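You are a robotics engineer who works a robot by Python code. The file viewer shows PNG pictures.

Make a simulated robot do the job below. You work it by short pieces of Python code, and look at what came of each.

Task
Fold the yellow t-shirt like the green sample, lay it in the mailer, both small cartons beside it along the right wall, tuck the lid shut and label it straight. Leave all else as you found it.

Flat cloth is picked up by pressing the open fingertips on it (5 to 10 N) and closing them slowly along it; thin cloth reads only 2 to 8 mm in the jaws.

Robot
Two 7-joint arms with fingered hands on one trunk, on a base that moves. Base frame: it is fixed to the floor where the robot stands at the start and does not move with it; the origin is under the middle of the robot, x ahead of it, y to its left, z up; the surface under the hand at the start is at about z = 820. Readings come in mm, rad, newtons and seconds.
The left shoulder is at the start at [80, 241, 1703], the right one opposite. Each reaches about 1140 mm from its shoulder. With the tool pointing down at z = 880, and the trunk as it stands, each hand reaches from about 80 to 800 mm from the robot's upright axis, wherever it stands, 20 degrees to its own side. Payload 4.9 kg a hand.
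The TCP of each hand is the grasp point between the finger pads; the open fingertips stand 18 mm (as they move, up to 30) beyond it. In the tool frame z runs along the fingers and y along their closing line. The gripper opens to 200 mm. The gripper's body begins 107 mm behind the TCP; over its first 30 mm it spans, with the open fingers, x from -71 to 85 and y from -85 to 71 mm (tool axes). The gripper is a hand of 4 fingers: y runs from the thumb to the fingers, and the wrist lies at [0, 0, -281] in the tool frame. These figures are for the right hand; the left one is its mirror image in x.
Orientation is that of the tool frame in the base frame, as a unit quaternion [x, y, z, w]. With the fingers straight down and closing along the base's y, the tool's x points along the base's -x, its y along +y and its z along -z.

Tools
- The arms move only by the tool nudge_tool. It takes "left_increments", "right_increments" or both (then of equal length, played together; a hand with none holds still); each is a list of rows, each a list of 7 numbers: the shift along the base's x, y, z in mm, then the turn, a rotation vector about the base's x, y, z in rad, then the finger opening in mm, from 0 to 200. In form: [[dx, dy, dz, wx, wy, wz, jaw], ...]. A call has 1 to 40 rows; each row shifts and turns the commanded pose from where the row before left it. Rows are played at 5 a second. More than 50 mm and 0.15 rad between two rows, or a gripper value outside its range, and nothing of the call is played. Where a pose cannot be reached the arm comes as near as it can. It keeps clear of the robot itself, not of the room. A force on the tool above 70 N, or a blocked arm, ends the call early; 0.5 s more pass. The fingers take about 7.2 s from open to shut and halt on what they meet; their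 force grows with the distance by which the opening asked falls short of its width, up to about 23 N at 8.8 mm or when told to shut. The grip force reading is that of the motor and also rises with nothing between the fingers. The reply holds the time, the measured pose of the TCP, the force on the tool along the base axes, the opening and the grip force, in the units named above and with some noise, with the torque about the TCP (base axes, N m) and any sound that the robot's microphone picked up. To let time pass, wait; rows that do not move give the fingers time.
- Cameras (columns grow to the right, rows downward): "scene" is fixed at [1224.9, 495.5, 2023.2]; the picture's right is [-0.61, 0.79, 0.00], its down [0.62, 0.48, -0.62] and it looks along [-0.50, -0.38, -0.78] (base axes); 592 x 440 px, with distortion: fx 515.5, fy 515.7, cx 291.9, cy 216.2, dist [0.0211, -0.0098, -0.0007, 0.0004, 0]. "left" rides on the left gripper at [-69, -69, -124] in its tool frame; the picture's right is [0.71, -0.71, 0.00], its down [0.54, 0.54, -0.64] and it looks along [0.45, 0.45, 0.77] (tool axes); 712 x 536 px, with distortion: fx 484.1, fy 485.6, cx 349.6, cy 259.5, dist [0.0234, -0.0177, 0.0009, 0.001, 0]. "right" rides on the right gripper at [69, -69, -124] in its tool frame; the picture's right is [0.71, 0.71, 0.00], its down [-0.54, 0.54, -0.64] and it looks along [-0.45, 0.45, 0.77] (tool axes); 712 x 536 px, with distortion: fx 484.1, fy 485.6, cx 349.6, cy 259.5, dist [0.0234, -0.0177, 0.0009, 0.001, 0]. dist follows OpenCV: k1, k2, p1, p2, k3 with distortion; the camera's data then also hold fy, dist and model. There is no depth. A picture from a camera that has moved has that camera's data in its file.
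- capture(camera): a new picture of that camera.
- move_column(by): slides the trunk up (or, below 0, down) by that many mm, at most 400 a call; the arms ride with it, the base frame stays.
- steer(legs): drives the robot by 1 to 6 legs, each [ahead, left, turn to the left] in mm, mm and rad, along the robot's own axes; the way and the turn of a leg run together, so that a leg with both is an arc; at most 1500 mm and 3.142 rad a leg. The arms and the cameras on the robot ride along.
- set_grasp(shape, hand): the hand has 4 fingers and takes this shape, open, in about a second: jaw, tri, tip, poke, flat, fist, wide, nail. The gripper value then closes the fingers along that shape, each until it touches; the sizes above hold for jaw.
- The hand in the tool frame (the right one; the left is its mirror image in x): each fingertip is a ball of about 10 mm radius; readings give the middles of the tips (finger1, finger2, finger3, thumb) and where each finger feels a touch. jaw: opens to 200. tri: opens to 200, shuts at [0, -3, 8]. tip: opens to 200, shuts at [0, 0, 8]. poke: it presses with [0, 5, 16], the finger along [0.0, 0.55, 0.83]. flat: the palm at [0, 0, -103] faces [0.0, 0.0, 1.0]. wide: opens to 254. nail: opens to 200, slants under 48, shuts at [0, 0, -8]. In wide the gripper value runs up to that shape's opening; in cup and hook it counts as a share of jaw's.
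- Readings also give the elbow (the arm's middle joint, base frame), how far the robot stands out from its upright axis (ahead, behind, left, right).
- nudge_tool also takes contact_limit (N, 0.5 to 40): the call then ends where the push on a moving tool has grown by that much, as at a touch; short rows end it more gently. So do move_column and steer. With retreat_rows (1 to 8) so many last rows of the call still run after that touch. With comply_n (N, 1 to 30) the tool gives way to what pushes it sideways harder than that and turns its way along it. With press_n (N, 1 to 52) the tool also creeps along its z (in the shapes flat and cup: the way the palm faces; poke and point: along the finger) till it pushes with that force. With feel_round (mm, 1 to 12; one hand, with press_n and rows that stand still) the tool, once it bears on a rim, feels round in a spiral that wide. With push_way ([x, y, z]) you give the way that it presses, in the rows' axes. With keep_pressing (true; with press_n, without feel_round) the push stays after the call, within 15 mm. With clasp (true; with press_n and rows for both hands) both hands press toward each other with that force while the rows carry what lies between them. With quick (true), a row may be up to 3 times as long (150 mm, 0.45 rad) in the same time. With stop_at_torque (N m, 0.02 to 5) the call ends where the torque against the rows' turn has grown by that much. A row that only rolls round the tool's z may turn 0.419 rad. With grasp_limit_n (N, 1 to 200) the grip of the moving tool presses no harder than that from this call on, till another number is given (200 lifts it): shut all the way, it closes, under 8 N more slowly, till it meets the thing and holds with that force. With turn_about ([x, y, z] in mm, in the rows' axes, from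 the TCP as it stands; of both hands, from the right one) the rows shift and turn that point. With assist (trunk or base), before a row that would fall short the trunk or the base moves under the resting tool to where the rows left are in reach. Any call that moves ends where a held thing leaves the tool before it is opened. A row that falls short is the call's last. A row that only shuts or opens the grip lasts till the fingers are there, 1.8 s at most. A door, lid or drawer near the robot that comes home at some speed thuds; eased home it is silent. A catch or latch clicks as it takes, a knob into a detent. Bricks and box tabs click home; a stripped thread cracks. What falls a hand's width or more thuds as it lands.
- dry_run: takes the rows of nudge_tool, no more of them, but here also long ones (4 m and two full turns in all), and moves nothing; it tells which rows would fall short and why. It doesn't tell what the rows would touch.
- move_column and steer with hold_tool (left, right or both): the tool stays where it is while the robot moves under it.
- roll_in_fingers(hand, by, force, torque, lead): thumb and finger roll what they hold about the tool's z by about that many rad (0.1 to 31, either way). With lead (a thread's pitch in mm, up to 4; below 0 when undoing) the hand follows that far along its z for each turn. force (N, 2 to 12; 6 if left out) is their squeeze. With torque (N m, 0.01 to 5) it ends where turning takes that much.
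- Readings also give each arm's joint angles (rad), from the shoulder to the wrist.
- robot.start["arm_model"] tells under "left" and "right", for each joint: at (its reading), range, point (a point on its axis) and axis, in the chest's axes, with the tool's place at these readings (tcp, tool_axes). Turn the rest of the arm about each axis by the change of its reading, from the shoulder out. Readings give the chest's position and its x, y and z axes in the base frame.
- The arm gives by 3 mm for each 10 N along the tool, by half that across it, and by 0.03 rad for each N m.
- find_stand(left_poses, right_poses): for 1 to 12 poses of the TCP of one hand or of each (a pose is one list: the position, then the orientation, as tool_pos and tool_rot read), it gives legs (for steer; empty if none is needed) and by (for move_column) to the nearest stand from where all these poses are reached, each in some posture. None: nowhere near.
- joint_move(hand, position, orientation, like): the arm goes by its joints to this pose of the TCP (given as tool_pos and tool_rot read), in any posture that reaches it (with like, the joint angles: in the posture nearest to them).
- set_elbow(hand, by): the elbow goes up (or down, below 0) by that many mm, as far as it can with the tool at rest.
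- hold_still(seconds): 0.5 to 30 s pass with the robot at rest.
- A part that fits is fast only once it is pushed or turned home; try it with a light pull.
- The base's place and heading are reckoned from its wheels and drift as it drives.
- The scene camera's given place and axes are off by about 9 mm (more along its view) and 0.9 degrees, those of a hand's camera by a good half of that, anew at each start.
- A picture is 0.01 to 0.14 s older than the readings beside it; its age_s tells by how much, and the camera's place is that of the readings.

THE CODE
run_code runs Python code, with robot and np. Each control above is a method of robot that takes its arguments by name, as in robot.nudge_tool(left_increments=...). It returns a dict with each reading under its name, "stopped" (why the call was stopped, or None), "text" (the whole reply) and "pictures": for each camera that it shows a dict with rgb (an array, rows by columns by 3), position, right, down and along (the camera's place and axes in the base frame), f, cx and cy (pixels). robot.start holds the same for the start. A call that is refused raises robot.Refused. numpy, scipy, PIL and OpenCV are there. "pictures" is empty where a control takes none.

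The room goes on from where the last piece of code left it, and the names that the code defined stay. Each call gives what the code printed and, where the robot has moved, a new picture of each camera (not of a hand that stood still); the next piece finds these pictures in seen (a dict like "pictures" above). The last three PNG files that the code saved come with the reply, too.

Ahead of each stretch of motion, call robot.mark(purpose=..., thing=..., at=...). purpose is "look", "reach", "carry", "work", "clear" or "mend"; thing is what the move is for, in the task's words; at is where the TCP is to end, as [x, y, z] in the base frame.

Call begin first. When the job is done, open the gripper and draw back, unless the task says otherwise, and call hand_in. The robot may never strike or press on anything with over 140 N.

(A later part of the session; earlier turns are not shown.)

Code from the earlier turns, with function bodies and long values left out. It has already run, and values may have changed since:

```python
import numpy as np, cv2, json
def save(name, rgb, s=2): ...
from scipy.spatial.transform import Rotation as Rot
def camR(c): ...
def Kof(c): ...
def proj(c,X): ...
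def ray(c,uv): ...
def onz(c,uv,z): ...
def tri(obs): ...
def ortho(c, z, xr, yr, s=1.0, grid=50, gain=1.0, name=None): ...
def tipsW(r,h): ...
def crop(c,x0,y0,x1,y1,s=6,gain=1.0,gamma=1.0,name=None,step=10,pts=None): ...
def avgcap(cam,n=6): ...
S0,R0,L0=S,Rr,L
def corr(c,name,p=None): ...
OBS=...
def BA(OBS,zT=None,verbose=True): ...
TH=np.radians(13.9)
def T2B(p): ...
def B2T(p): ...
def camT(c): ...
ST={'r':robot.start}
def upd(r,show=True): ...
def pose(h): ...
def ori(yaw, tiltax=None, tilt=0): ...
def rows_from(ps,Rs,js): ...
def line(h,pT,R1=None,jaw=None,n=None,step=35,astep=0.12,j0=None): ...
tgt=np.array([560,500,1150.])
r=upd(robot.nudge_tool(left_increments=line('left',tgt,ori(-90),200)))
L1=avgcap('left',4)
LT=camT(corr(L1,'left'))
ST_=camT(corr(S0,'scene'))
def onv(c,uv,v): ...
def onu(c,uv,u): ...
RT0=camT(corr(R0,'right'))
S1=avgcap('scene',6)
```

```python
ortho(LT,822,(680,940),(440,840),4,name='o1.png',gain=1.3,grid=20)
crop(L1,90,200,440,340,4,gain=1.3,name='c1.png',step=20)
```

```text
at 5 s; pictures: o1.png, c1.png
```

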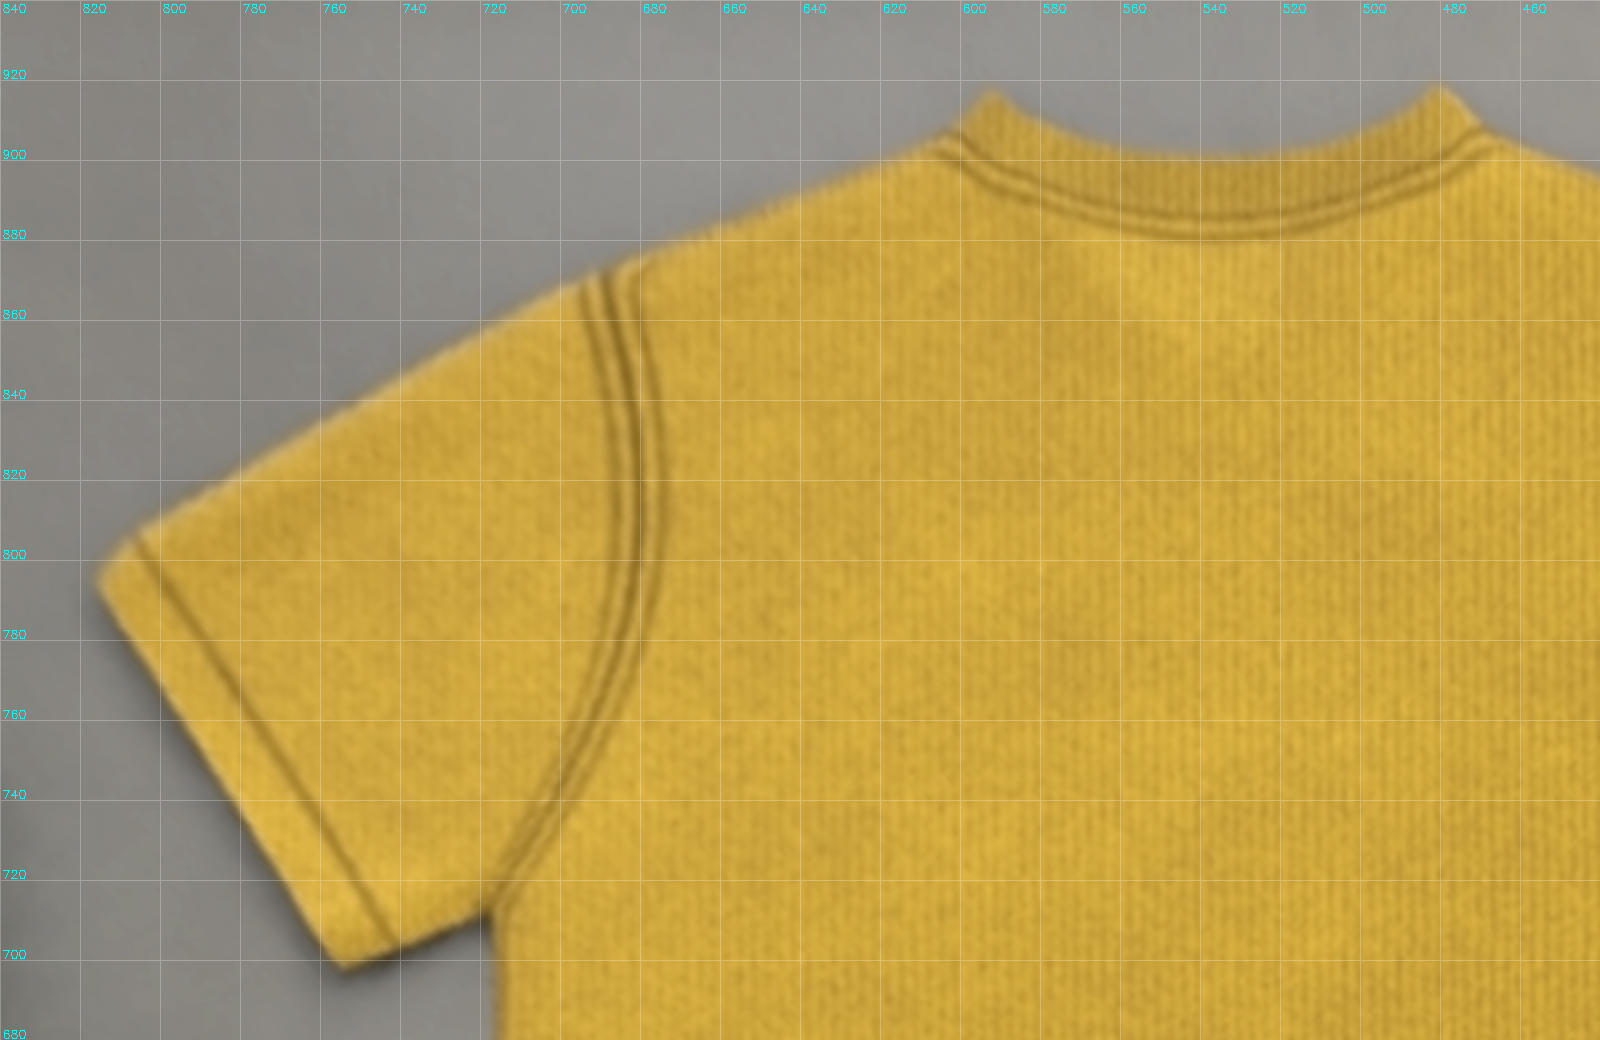

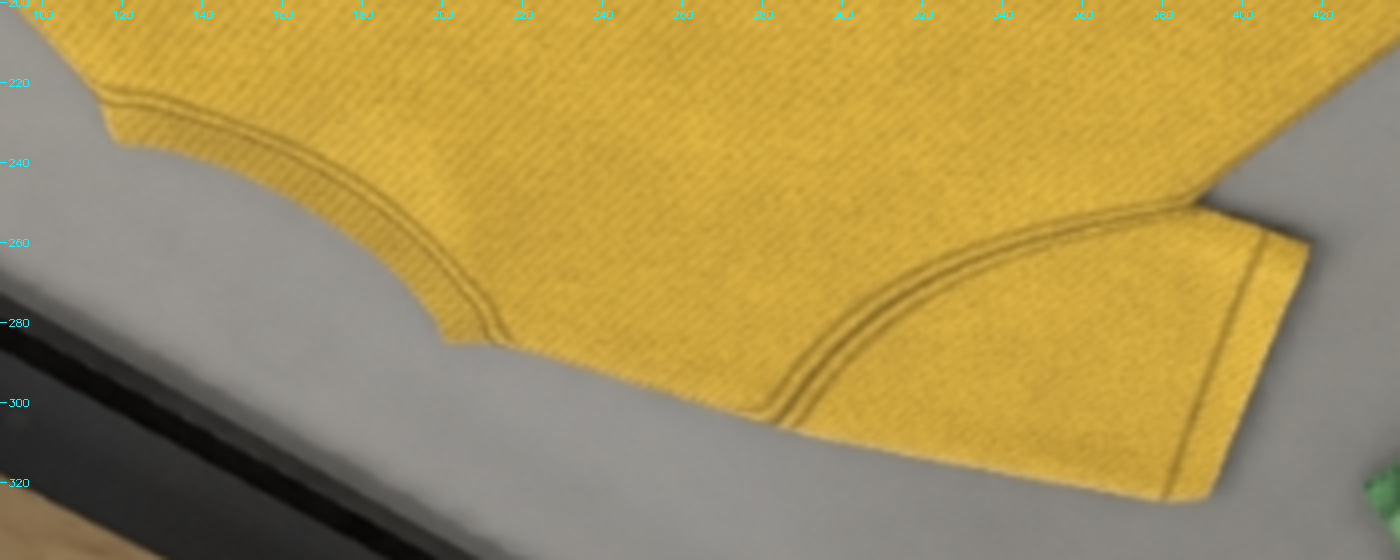

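```python
STAND=(30,440,np.radians(-10))
def Rz(a): return Rot.from_euler('z',a)
def rel2now(pT,R1,stand):
    # pose that a hand must have now so that it is at (pT,R1) once the base is at stand
    x,y,hd=ST['r']['robot x, y, heading']
    o=T2B([stand[0],stand[1],0]); hs=stand[2]-TH
    dR=Rz(hd-hs)
    return B2T(np.array([x,y,0])+dR.apply(T2B(pT)-o)), dR*R1
pl,Rl=rel2now([792,768,1150],ori(0),STAND)
pr,Rr_=rel2now([463,690,1150],ori(-90),STAND)
print(pl,pr,T2B(pl),T2B(pr))
n=26
rl=line('left',pl,Rl,40,n=n); rr=line('right',pr,Rr_,40,n=n)
print(robot.dry_run(left_increments=rl,right_increments=rr)['text'])
def swivel(h):
    r=ST['r']; C=np.array(r['chest position']); A=np.array(r['chest axes'])
    S_=C+np.array([74.9,241 if h=='left' else -241,0])@A
    p,R_=pose(h); W=p+R_.apply([0,0,-281]); E=np.array(r[h+'_elbow'])
    a=(W-S_)/np.linalg.norm(W-S_); e=E-S_; e-=a*(e@a); d=np.array([0,0,-1.]); d-=a*(d@a); d/=np.linalg.norm(d)
    return round(float(np.degrees(np.arccos(e@d/np.linalg.norm(e)))),1),round(float(np.linalg.norm(e))),round(float(np.linalg.norm(W-S_)))
print(swivel('left'),swivel('right'))
```

```text
[ 559.   613.1 1150. ] [ 290.   408.2 1150. ] [ 689.91432605  460.85879911 1150.        ] [ 379.5688666   326.58033546 1150.        ]
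every row is in reach
left fingertips at the last pose, as now bent (base frame): [[833.0, 486.0, 1162.0], [670.0, 569.0, 1142.0], [545.0, 436.0, 1163.0], [708.0, 352.0, 1141.0]]
right fingertips at the last pose, as now bent (base frame): [[360.0, 434.0, 1142.0], [487.0, 346.0, 1143.0], [399.0, 220.0, 1143.0], [271.0, 307.0, 1143.0]]
(78.1, 285, 654) (47.0, 309, 607)
at 5 s; pictures: scene
```

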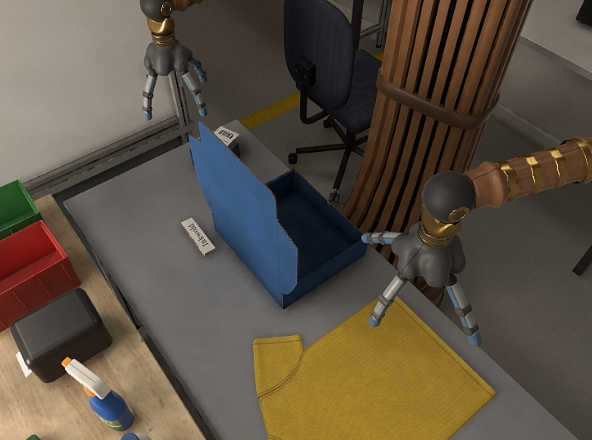

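```python
from math import comb
def bez(ctrl,n,ease=True):
    ctrl=np.asarray(ctrl,float); k=len(ctrl)-1
    t=np.linspace(0,1,400)
    B=sum(comb(k,i)*(t**i*(1-t)**(k-i))[:,None]*ctrl[i] for i in range(k+1))
    s=np.r_[0,np.cumsum(np.linalg.norm(np.diff(B,axis=0),axis=1))]
    if s[-1]<1e-6: return np.repeat(ctrl[:1],n+1,0)
    q=prof(n,ease)*s[-1]
    return np.stack([np.interp(q,s,B[:,i]) for i in range(3)],1)
def prof(n,ease=True):
    w=np.ones(n)
    if ease and n>=6: w[0]=w[-1]=0.45; w[1]=w[-2]=0.8
    return np.r_[0,np.cumsum(w)]/w.sum()
def curve(h,ptsT,R1=None,jaw=None,n=None,rs=(0,1),step=38,astep=0.125):
    p0,R0_=pose(h); R1=R0_ if R1 is None else R1
    ctrl=[p0]+[T2B(p) for p in ptsT]
    rv=(R1*R0_.inv()).as_rotvec()
    if n is None:
        Lg=np.linalg.norm(np.diff(bez(ctrl,50,False),axis=0),axis=1).sum()
        n=int(max(2,np.ceil(Lg/step)+1,np.ceil(np.linalg.norm(rv)/astep/(rs[1]-rs[0]))+1))
    ps=bez(ctrl,n); s=np.clip((prof(n)-rs[0])/(rs[1]-rs[0]),0,1)
    jaw=JAW[h] if jaw is None else jaw
    return rows_from(ps,[Rot.from_rotvec(rv*k)*R0_ for k in s],[jaw]*(n+1))
JAW={'left':200,'right':200}
def go(left=None,right=None,show=True,**kw):
    a={}
    if left is not None: a['left_increments']=left; JAW['left']=left[-1][6]
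    if right is not None: a['right_increments']=right; JAW['right']=right[-1][6]
    return upd(robot.nudge_tool(**a,**kw),show)
def dry(left=None,right=None):
    a={}
    if left is not None: a['left_increments']=left
    if right is not None: a['right_increments']=right
    t=robot.dry_run(**a)['text']; print(t); return t
robot.mark(purpose='reach',thing='yellow t-shirt',at=T2B([463,690,920]).tolist())
upd(robot.set_grasp(shape='tip',hand='right'),False)
n=30
rl=curve('left',[pl],Rl,40,n=n); rr=curve('right',[[400,-300,1120],pr],Rr_,40,n=n)
r=go(rl,rr)
print(r['left_fingertips'],r['right_fingertips'],r['left_joint angles'],r['right_joint angles'],swivel('left'),swivel('right'),r['stands out'])
```

```text
t 15.1 stopped None
["left joints allow a turn about the tool's z of: [5.236, -0.524]", "right joints allow a turn about the tool's z of: [0.349, -3.665]"]
left T [ 557.5  612.  1150.4] F [-1.5 -0.3  0.6] w 38.7 gf 0.0 elb [ 138.9  595.8 1438. ]
right T [ 288.7  407.9 1150.6] F [-2.3 -1.  -4. ] w 39.5 gf 0.0 elb [ -30.8  187.1 1590. ]
[[-145.8, -0.7, -13.7], [-0.1, 29.2, 8.0], [145.5, -1.1, -13.6], [-0.1, -30.2, 7.5]] [[144.9, 0.0, -12.9], [-0.6, 28.3, 8.1], [-146.2, 0.5, -12.9], [-0.2, -29.4, 8.7]] [1.107, 0.923, -1.429, 1.471, 0.902, -1.618, 2.047] [-1.81, 1.347, 1.929, 1.48, -1.37, -1.203, 0.077] (58.4, 253, 698) (96.7, 257, 694) [850.0, 300.0, 640.0, 330.0]
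at 15 s; pictures: scene, right, left
```

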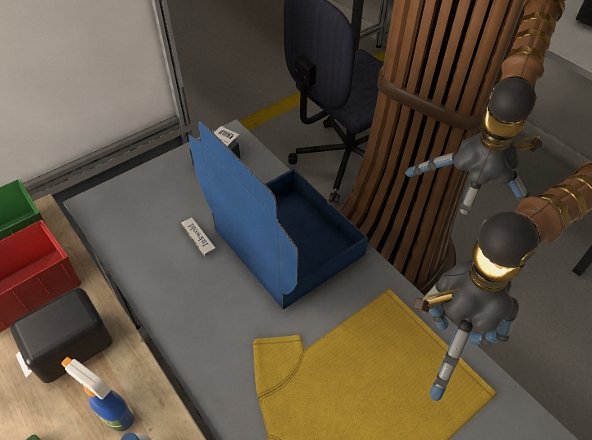

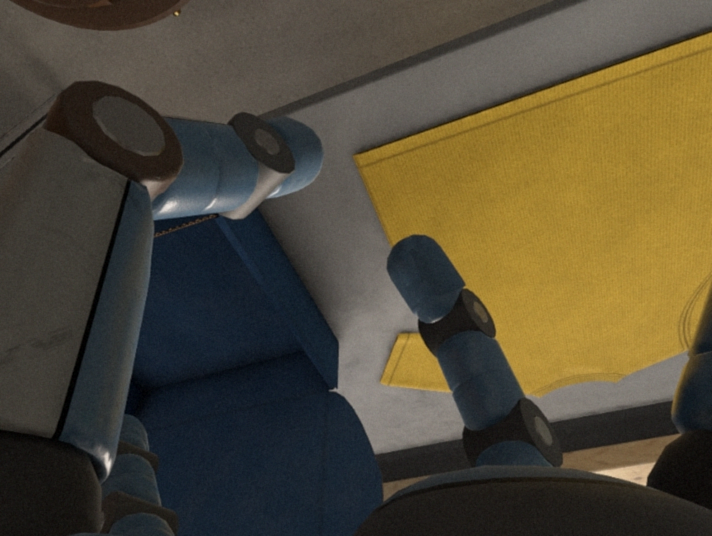

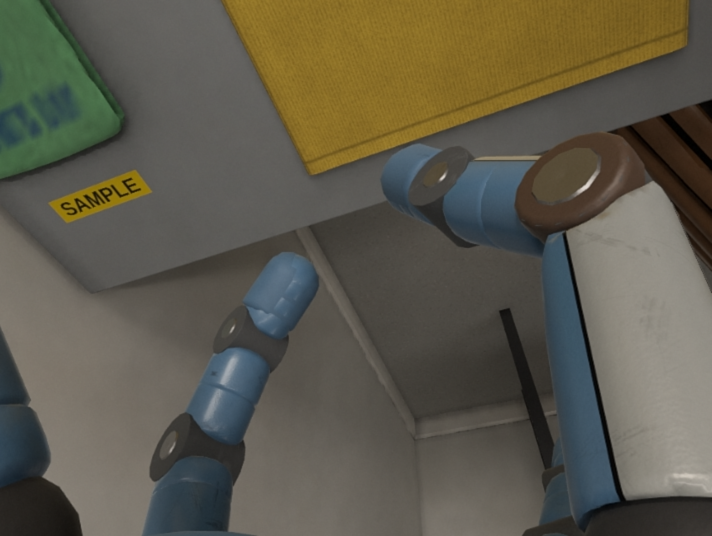

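```python
S2=avgcap('scene',4); L2=avgcap('left',4); R2=avgcap('right',4); st2=dict(ST['r'])
def subpix(c,pts,win=4):
    g=np.asarray(c['rgb'],np.float32); g=(g[...,0]+g[...,1])/2-g[...,2]*0.7
    p=np.array(pts,np.float32).reshape(-1,1,2)
    cv2.cornerSubPix(np.ascontiguousarray(g),p,(win,win),(-1,-1),(3,40,0.01))
    return p.reshape(-1,2).astype(float)
a=subpix(S2,[(496,394),(389,290),(305,349),(300,335),(254,339)],3); print(a)
b=subpix(L2,[(311,175),(688,46)]); print(b)
c_=subpix(R2,[(354,155),(399,333),(381,384)]); print(c_)
d=subpix(L1,[(625,73),(99,14),(418,261)]); print(d)
e=subpix(L0,[(185,223),(507,37)]); print(e)
crop(S2,380,140,560,420,5,name='c1.png',pts=np.r_[proj(corr(S2,'scene'),tipsW(st2,'left')),proj(corr(S2,'scene'),tipsW(st2,'right'))])
crop(R2,150,80,480,420,4,gamma=.7,name='c2.png',step=20,pts=proj(corr(R2,'right'),tipsW(st2,'right')))
crop(L2,200,100,480,340,4,gamma=.8,name='c3.png',step=20,pts=proj(corr(L2,'left'),tipsW(st2,'left')))
```

```text
[[495.66207886 392.55233765]
 [388.73318481 288.48550415]
 [303.07354736 349.59082031]
 [299.28082275 334.79501343]
 [254.38093567 338.76879883]]
[[310.45010376 174.53788757]
 [686.49914551  44.30882263]]
[[352.38494873 155.1441803 ]
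 [398.7722168  333.52612305]
 [379.50836182 382.25588989]]
[[623.54193115  72.5553894 ]
 [ 98.41061401  15.68851376]
 [416.61782837 261.25421143]]
[[183.20143127 222.49620056]
 [507.29745483  36.13735199]]
at 15 s; pictures: c1.png, c2.png, c3.png
```

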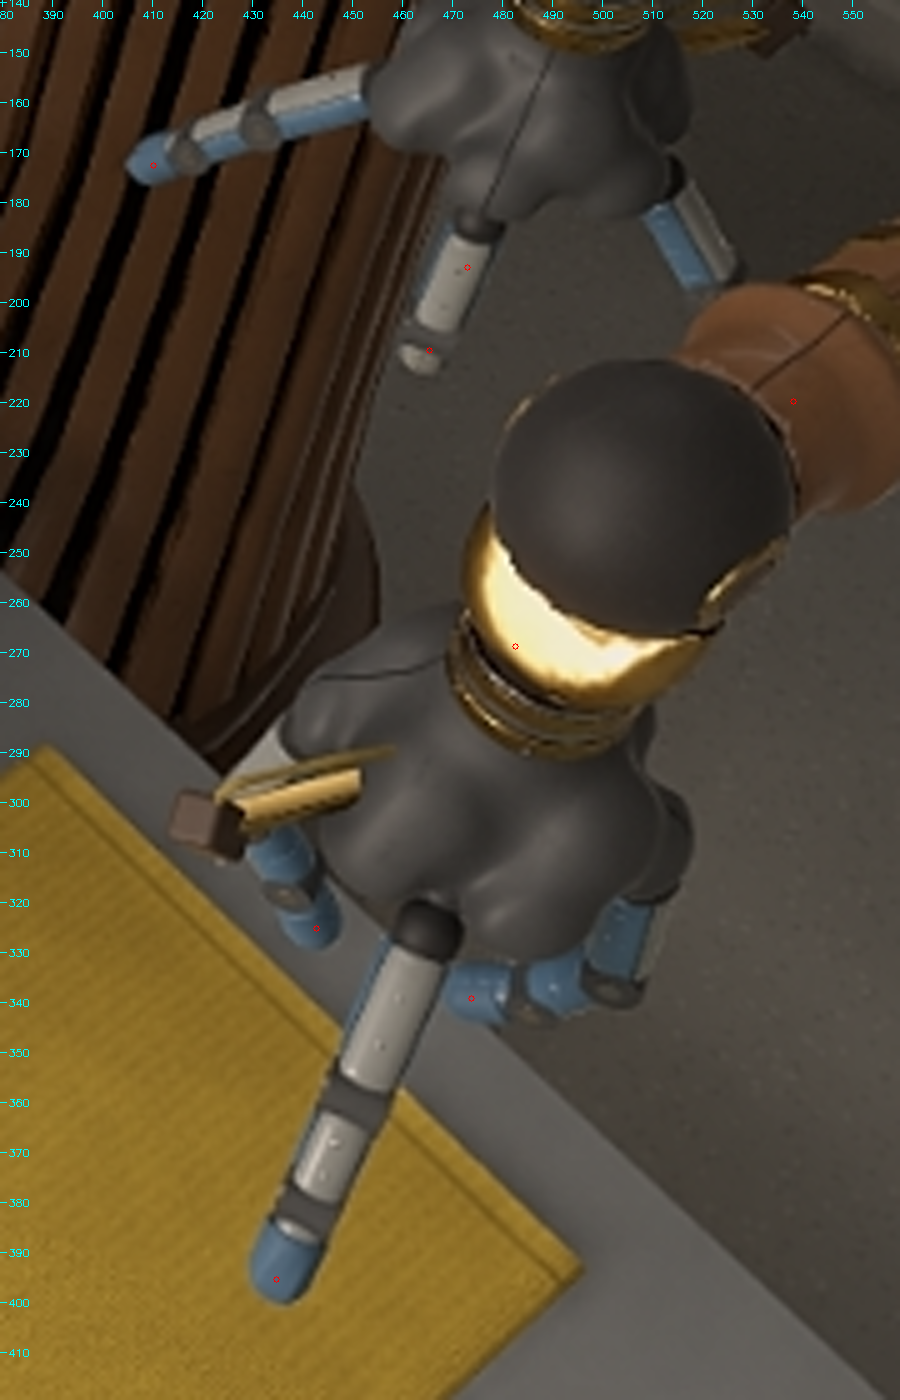

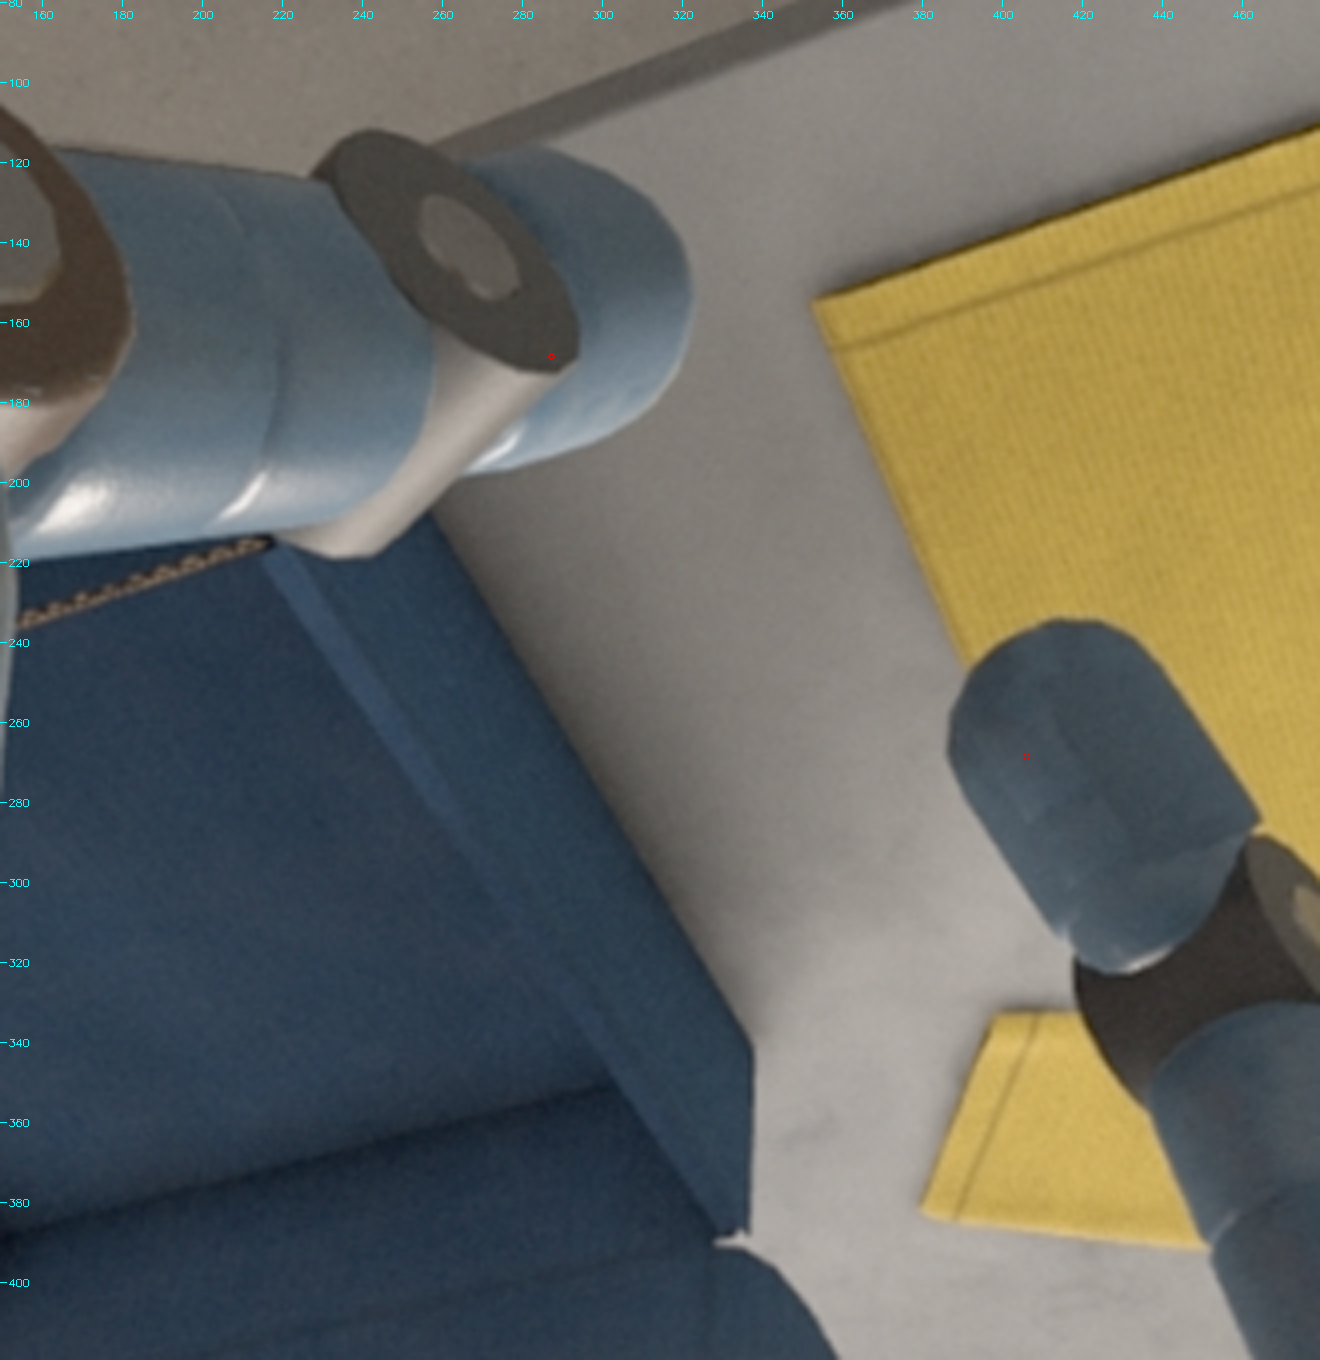

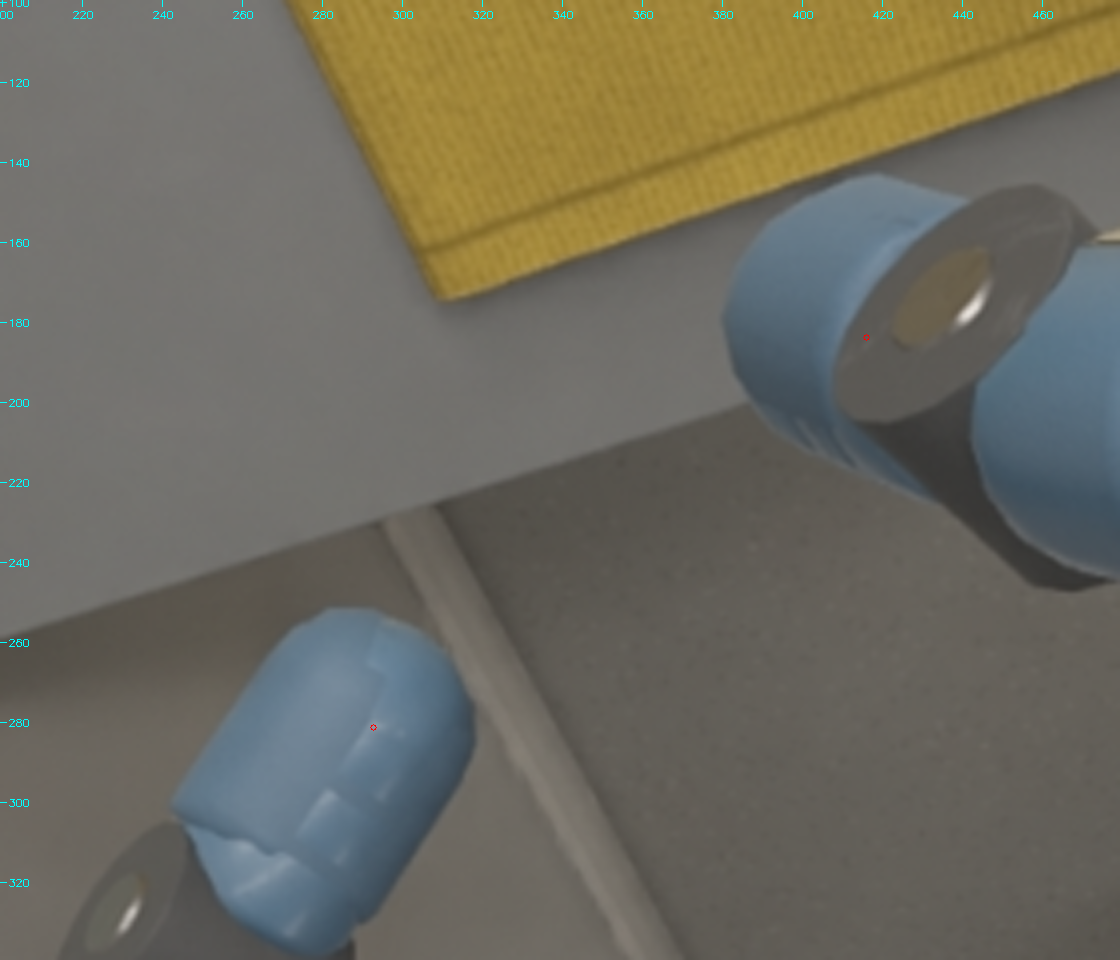

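```python
OBS=[o for o in OBS if not (isinstance(o[2],str) and o[2]=='T_hemL')]
tl2,tr2=tipsW(st2,'left'),tipsW(st2,'right')
OBS+=[('scene',S2,'hemL',(495.9,393.3),.6),('scene',S2,'hemR',(388.1,287.9),.6),
 ('left',L0,'hemL',(184.3,222.8),.8),('left',L0,'hemR',(507.4,36.3),.8),('left',L1,'hemL',(624.5,72.7),.8),('left',L2,'hemL',(309.8,175),.8),('left',L2,'hemR',(687,45),1.2),
 ('right',R2,'hemR',(352,154.8),.8),('right',R2,'slA',(398.3,333),.8),('right',R2,'slB',(379,382.5),1),('scene',S2,'slA',(299.8,334.6),.6),('scene',S2,'slB',(253.9,338.8),.8),
 ('scene',S2,'pit',(304,349.2),1),('left',L1,'pit',(99,14.5),1.5),
 ('right',R2,'T_box_bl',(338.3,341.5),1),('scene',S0,'T_box_bl',(282.7,308.7),.8),
 ('scene',S2,tl2[0],(436.1,393.9),1),('scene',S2,tl2[3],(441.9,323.9),1),('scene',S2,tr2[2],(409.5,171.5),1),
 ('right',R2,tr2[1],(415.8,264),4),('right',R2,tr2[3],(288.8,152),5),('left',L2,tl2[1],(289.5,280),4),('left',L2,tl2[3],(415.8,178.3),5)]
X=BA(OBS)
for k in X: print(k,B2T(X[k]))
print(ST['r']['robot x, y, heading'])
def leg_to(stand):
    x,y,hd=ST['r']['robot x, y, heading']
    d=Rz(-hd).apply(T2B([stand[0],stand[1],0])-np.array([x,y,0]))[:2]; th=stand[2]-TH-hd
    if abs(th)<1e-4: return [float(d[0]),float(d[1]),0.0]
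    V=np.array([[np.sin(th),-(1-np.cos(th))],[1-np.cos(th),np.sin(th)]])/th
    a=np.linalg.solve(V,d); return [float(a[0]),float(a[1]),float(th)]
def base():
    x,y,hd=ST['r']['robot x, y, heading']; return B2T([x,y,0])[:2],round(float(np.degrees(hd+TH)),2)
lg=leg_to(STAND); print(lg)
r=upd(robot.steer(legs=[lg])); print(base())
```

```text
zT 823.3
scene [-0.35  0.97  0.88] [ -2.3  -6.6 -18.8]
left [-0.13  0.52  0.34] [ 1.9 -0.8 -1.5]
right [0.19 0.21 0.1 ] [-2.2  3.2  1.2]
T_box_bl [728.2  55.6 823.7]
T_box_br [ 647.5 -272.8  822.8]
box_brt [ 647.4 -273.   900. ]
hemL [580.9 592.4 817.9]
hemR [498.  238.7 822.1]
ink_a [ 664.5 -352.   837.7]
ink_b [ 699.4 -361.3  838.1]
ink_d [ 702.3 -217.9  838.9]
pit [780.9 167.9 821.4]
slA [758.3 137.4 826.5]
slB [840.2  53.2 826.1]
[[0.6, 0.1], [-0.4, -1.0], [-0.8, 0.3], [0.2, -1.2], [-0.3, -1.0], [0.7, 0.2], [0.3, -0.0], [-0.1, 0.0], [0.3, -0.0], [-0.2, 0.0], [-0.8, 0.2], [0.4, -0.1], [-0.3, -0.3], [0.1, 0.1], [-0.3, 0.1], [0.1, -0.0], [-0.1, -0.9], [0.8, 0.3], [1.5, 0.1], [0.0, -1.4], [0.8, 0.1], [-0.1, 0.5], [-0.9, 0.0], [-0.1, 0.2], [-0.3, -0.5], [0.6, 0.1], [0.1, -0.1], [-0.4, 0.2], [-0.1, 0.0], [-0.0, 0.0], [0.1, 0.1], [0.0, 0.0], [-0.2, -0.2], [0.1, 0.0], [-0.3, -0.2], [-0.0, 0.6], [-1.2, 0.1], [0.6, 0.4], [0.3, 0.8], [-1.5, 0.0], [0.1, 1.9], [0.7, -0.0], [0.1, 0.8]]
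T_box_bl [693.5 228.9 823.7]
T_box_br [ 694.1 -109.2  822.8]
box_brt [ 694.  -109.5  900. ]
hemL [421.6 714.6 817.9]
hemR [426.1 351.4 822.1]
ink_a [ 729.6 -182.1  837.7]
ink_b [ 765.7 -182.7  838.1]
ink_d [734.1 -42.8 838.9]
pit [717.7 350.6 821.4]
slA [703.1 315.5 826.5]
slB [802.9 253.5 826.1]
[-3.1, 4.8, 0.001]
[49.55892752712444, 437.8282724344038, -0.4181336912266448]
t 18.6 stopped None
left T [ 792.4  771.8 1149.5] F [-1.8  1.1  0.7] w 38.7 gf 0.1 elb [ 402.6  924.8 1438. ]
right T [ 464.1  693.7 1150.3] F [-0.2  1.1 -2.8] w 39.5 gf 0.1 elb [  81.5  619.7 1591. ]
(array([ 34.3, 440. ]), -9.65)
at 19 s; pictures: scene, right, left
```

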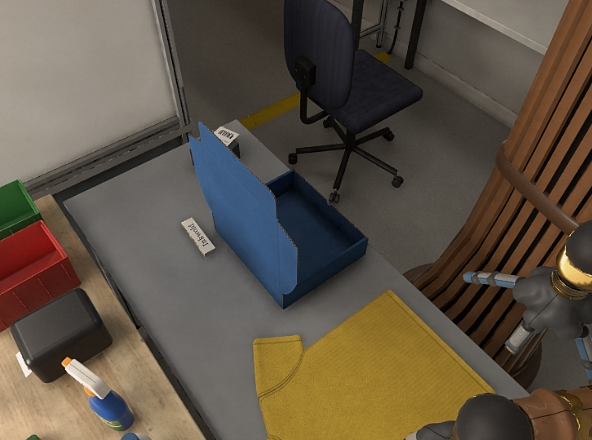

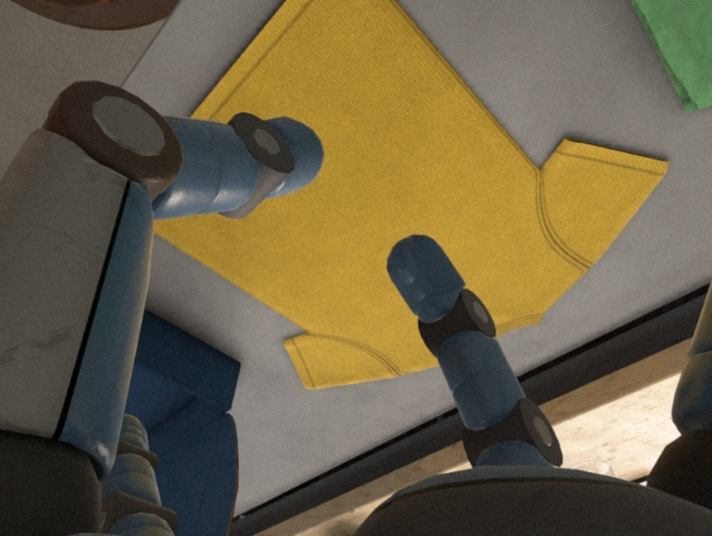

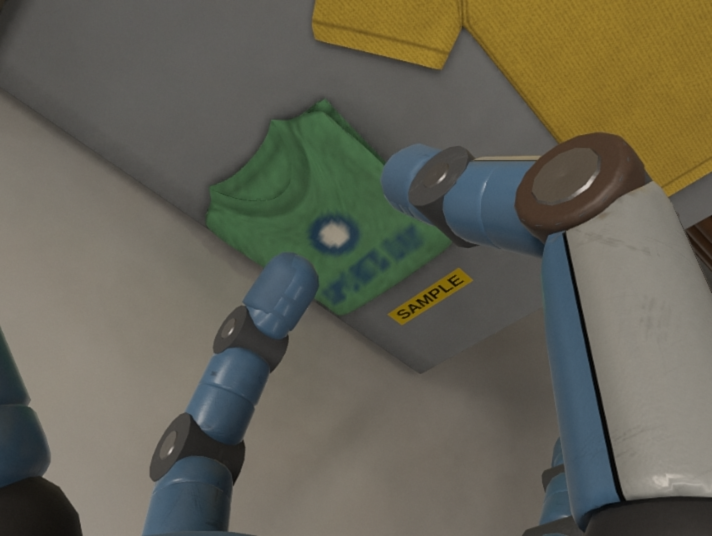

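```python
S3=avgcap('scene',3); L3=avgcap('left',4); R3=avgcap('right',4)
def CT(c,n): return camT(corr(c,n))
ortho(CT(L3,'left'),823,(380,940),(560,1100),2,name='o1.png',gain=1.3,grid=20)
ortho(CT(R3,'right'),823,(380,960),(200,900),1.8,name='o2.png',gain=1.1,grid=20)
print('R3',onz(CT(R3,'right'),[(669,162),(565,138),(541,168),(284,341),(306,389)],823))
print('L3',onz(CT(L3,'left'),[(313,40),(442,69),(464,27)],823))
print('L1',onz(CT(L1,'left'),[(391,325),(417.5,261.3),(390,249.3),(624.5,72.7)],823))
print('sample tri',tri([(CT(L3,'left'),(272,120)),(CT(L1,'left'),(440.5,348))]),tri([(CT(L3,'left'),(210,186)),(CT(L1,'left'),(485,382))]),tri([(CT(L3,'left'),(333,235)),(CT(L1,'left'),(548.5,324))]),tri([(CT(L3,'left'),(325,98)),(CT(L1,'left'),(430.5,321))]))
print(dry(curve('left',[[792,768,920]],n=8),curve('right',[[463,690,920]],n=8)))
```

```text
R3 [[800.4 814.  823. ]
 [702.  752.  823. ]
 [715.4 717.4 823. ]
 [708.  310.5 823. ]
 [807.4 246.9 823. ]]
L3 [[800.3 816.2 823. ]
 [700.9 751.  823. ]
 [715.7 715.8 823. ]]
L1 [[796.2 813.3 823. ]
 [698.6 752.1 823. ]
 [710.  715.  823. ]
 [422.3 712.  823. ]]
sample tri (array([778.7, 899.8, 821.2]), [0.5, 0.5]) (array([ 778.2, 1005.7,  823. ]), [0.0, 0.0]) (array([642.1, 954.7, 827.3]), [0.5, 0.5]) (array([756. , 848.3, 818.3]), [0.5, 0.5])
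every row is in reach
left fingertips at the last pose, as now bent (base frame): [[1095.0, 520.0, 934.0], [960.0, 583.0, 912.0], [811.0, 590.0, 932.0], [946.0, 526.0, 912.0]]
right fingertips at the last pose, as now bent (base frame): [[649.0, 699.0, 932.0], [643.0, 551.0, 913.0], [581.0, 416.0, 935.0], [586.0, 565.0, 913.0]]
every row is in reach
left fingertips at the last pose, as now bent (base frame): [[1095.0, 520.0, 934.0], [960.0, 583.0, 912.0], [811.0, 590.0, 932.0], [946.0, 526.0, 912.0]]
right fingertips at the last pose, as now bent (base frame): [[649.0, 699.0, 932.0], [643.0, 551.0, 913.0], [581.0, 416.0, 935.0], [586.0, 565.0, 913.0]]
at 19 s; pictures: scene, o1.png, o2.png
```

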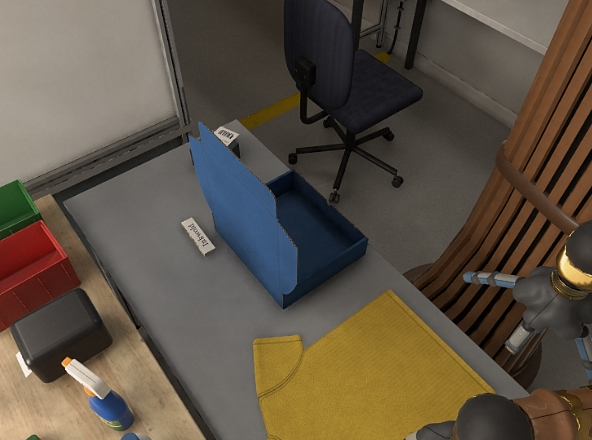

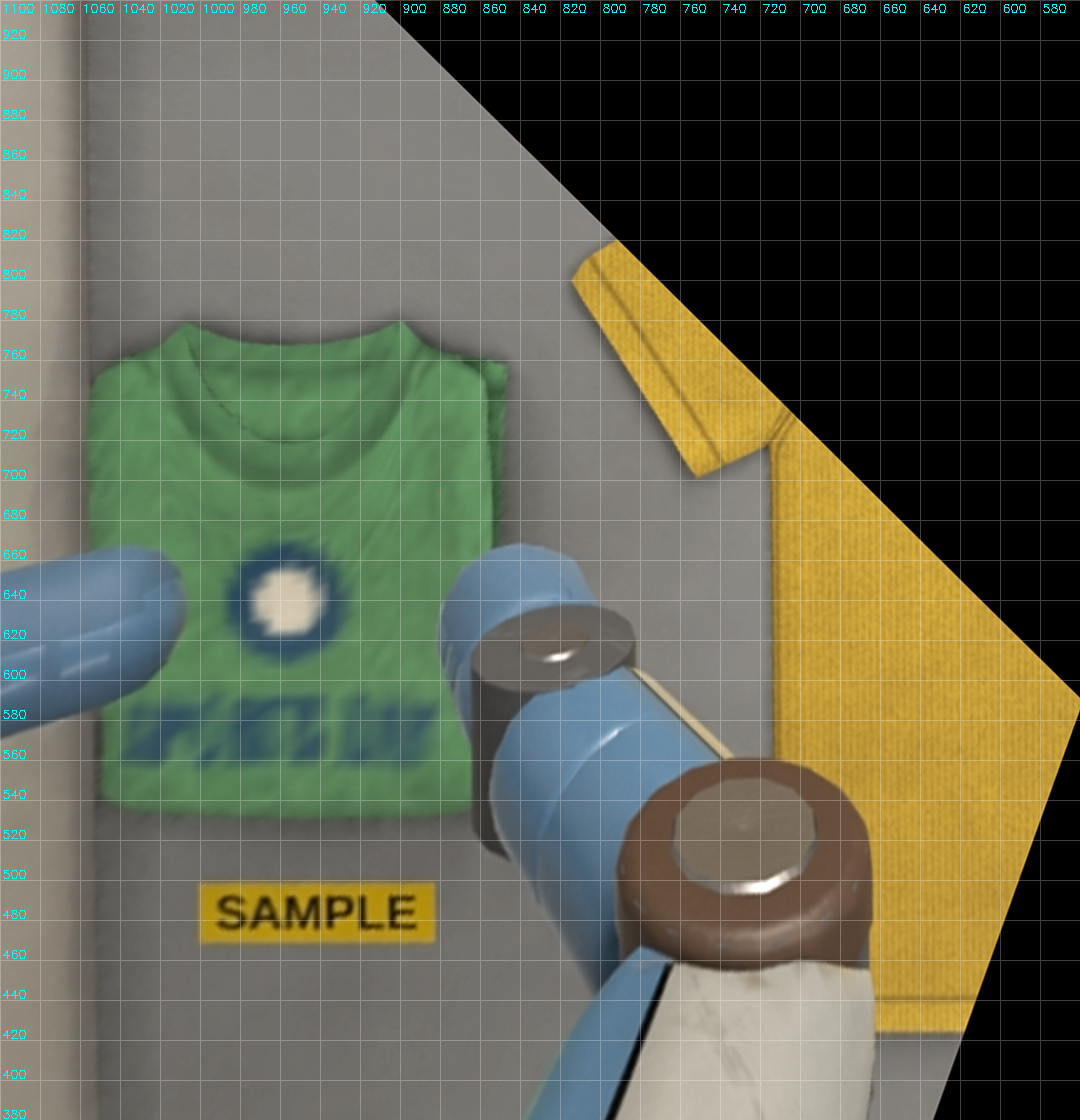

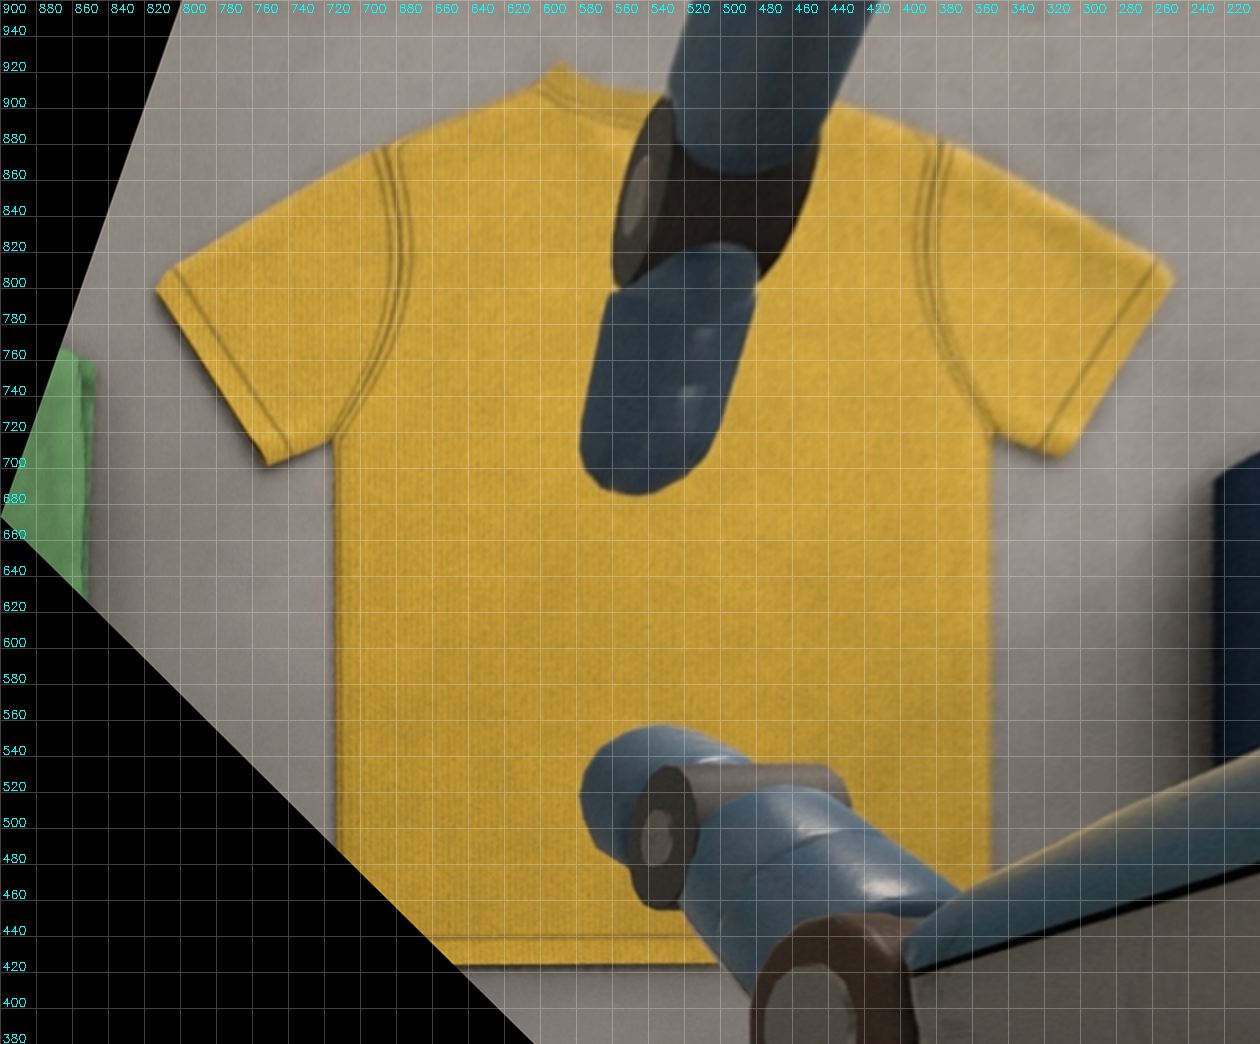

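```python
robot.mark(purpose='reach',thing='yellow t-shirt, left sleeve and hem corner',at=T2B([797,767,841]).tolist())
r=upd(robot.move_column(by=-230))
r=go(curve('left',[[797,767,850]],ori(0),n=5),curve('right',[[466,702,850]],ori(-90),n=5))
z=[[0,0,0,0,0,0,40]]*6
r=go(z,z,press_n=7)
print(r['text'])
```

```text
t 22.1 stopped None
left T [791.6 770.7 920.6] F [-1.3  0.4  1.3] w 38.7 gf 0.0 elb [ 403.6  925.  1209. ]
right T [463.4 692.8 921.2] F [-2.3  0.6 -0.5] w 39.5 gf 0.1 elb [  82.5  620.  1360. ]
t 24.2 stopped None
["left joints allow a turn about the tool's z of: [5.061, -1.222]", "right joints allow a turn about the tool's z of: [2.269, -3.665]"]
left T [798.1 767.1 848.6] F [-0.9  1.9  0.5] w 38.7 gf 0.1 elb [ 404.7  899.6 1187. ]
right T [467.4 702.1 849.9] F [-0.4 -0.1 -1.8] w 39.5 gf 0.0 elb [ 104.5  605.8 1319. ]
t 25.9 stopped None
["left joints allow a turn about the tool's z of: [5.061, -1.222]", "right joints allow a turn about the tool's z of: [2.793, -3.665]"]
left T [798.5 767.7 839.7] F [-2.2  0.7  7.7] w 39.8 gf 0.0 elb [ 405.7  895.7 1185. ]
right T [467.  702.1 839.7] F [-2.4  1.9  7.8] w 40.6 gf 0.0 elb [ 108.4  602.7 1311. ]
t: 25.9
left_tool_pos: [959.5, 553.4, 839.7]
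left_tool_rot: [0.12, 0.993, 0.0, 0.001]
left_force: [-2.0, 1.2, 7.7]
left_mean force: [-1.2, 1.28, 2.82]
left_torque: [-0.2, -0.09, 0.02]
left_gripper_width: 39.8
left_finger_force: 0.0
left_shape: tip
left_fingertips: [[-145.8, -0.7, -13.7], [-0.1, 29.2, 8.0], [145.5, -1.1, -13.6], [-0.4, -29.1, 7.8]]
left_joint angles: [1.047, 0.857, -1.438, 1.293, 0.846, -1.485, 1.974]
left_elbow: [609.0, 772.0, 1185.0]
right_tool_pos: [622.0, 569.4, 839.7]
right_tool_rot: [0.786, 0.618, -0.001, 0.001]
right_force: [-1.9, 2.4, 7.8]
right_mean force: [-1.34, 1.85, 3.39]
right_torque: [-0.54, -0.36, -0.02]
right_gripper_width: 40.6
right_finger_force: 0.0
right_shape: tip
right_fingertips: [[144.9, 0.0, -12.9], [-0.6, 28.3, 8.1], [-146.2, 0.5, -12.9], [0.4, -29.1, 8.4]]
right_joint angles: [-1.751, 1.236, 1.962, 1.295, -1.326, -1.117, 0.155]
right_elbow: [250.0, 559.0, 1311.0]
left joints allow a turn about the tool's z of: [5.061, -1.222]
right joints allow a turn about the tool's z of: [2.793, -3.665]
trunk travel left (down, up): [-491.0, 349.0]
robot x, y, heading: [138.8, 418.7, -0.411]
stands out: [850.0, 300.0, 610.0, 330.0]
chest position: [143.3, 417.9, 1473.0]
chest axes: [[0.9148, -0.4038, -0.002], [0.4038, 0.9148, -0.003], [0.0031, 0.0019, 1.0]]
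at 26 s; pictures: scene, right, left
```

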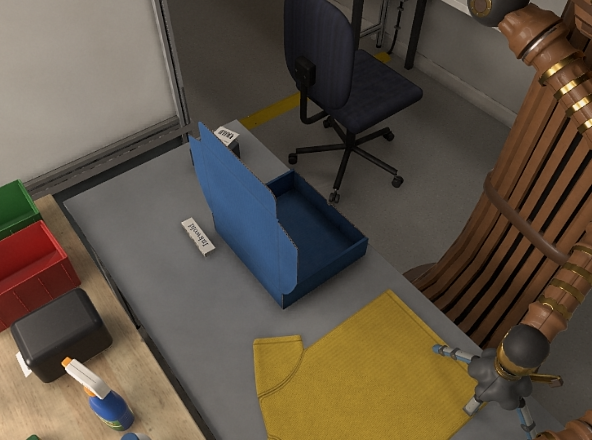

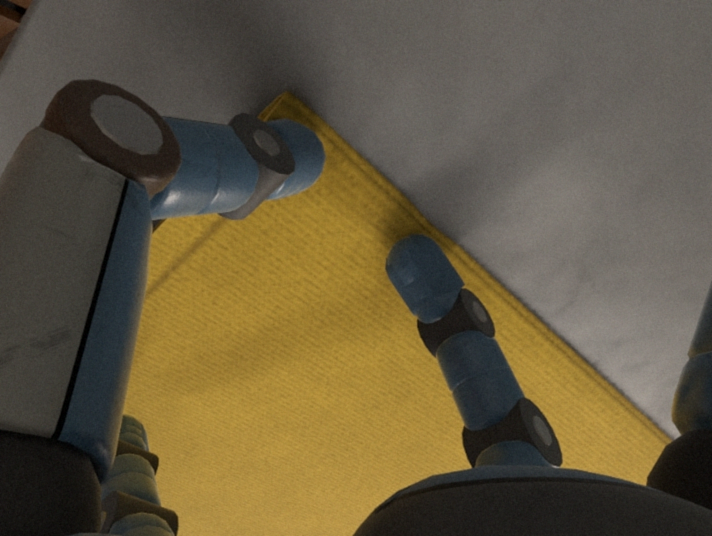

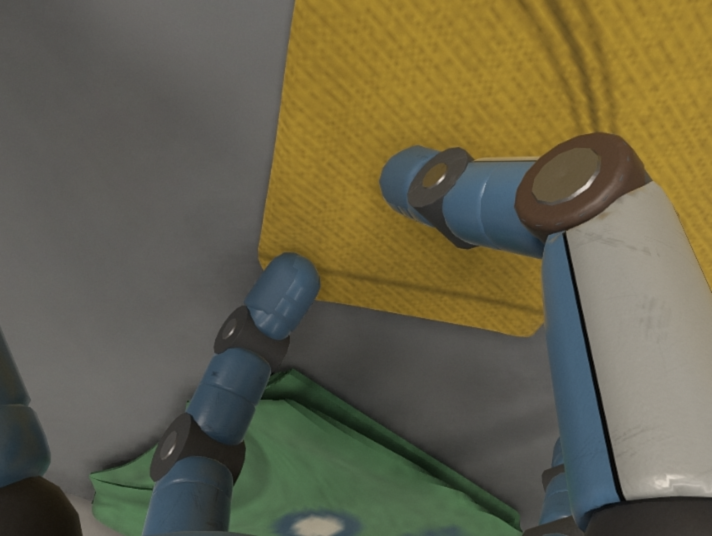

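```python
def closing(dT,w0=40,n=10,extra=2):
    d=T2B(dT)/n
    return [[float(d[0]),float(d[1]),0,0,0,0,float(max(0,w0*(1-(i+1)/n)))] for i in range(n)]+[[0,0,0,0,0,0,0]]*extra
robot.mark(purpose='work',thing='yellow t-shirt, pinch the left side',at=T2B([798,749,840]).tolist())
r=go(closing([0,-18,0]),closing([16,-6,0]),press_n=7)
print(r['left_fingertips'],r['right_fingertips']); print([l for l in r['text'].split('\n') if 'touch' in l])
```

```text
t 28.8 stopped None
["left joints allow a turn about the tool's z of: [5.061, -1.222]", "right joints allow a turn about the tool's z of: [2.793, -3.316]"]
left T [799.1 750.1 836.7] F [-2.2  2.2  7.8] w 11.4 gf 23.2 elb [ 409.8  887.4 1181. ]
right T [482.8 696.7 835.9] F [-3.8  1.7  6.5] w 9.4 gf 23.1 elb [ 122.7  599.  1306. ]
[[-114.3, 0.1, 6.2], [0.4, 9.6, 5.7], [115.6, 0.4, 5.9], [0.0, -8.7, 6.3]] [[118.7, 0.7, 5.2], [0.8, 8.3, 3.1], [-119.3, 0.2, 5.0], [0.5, -5.7, 4.2]]
[]
at 29 s; pictures: scene, right, left
```

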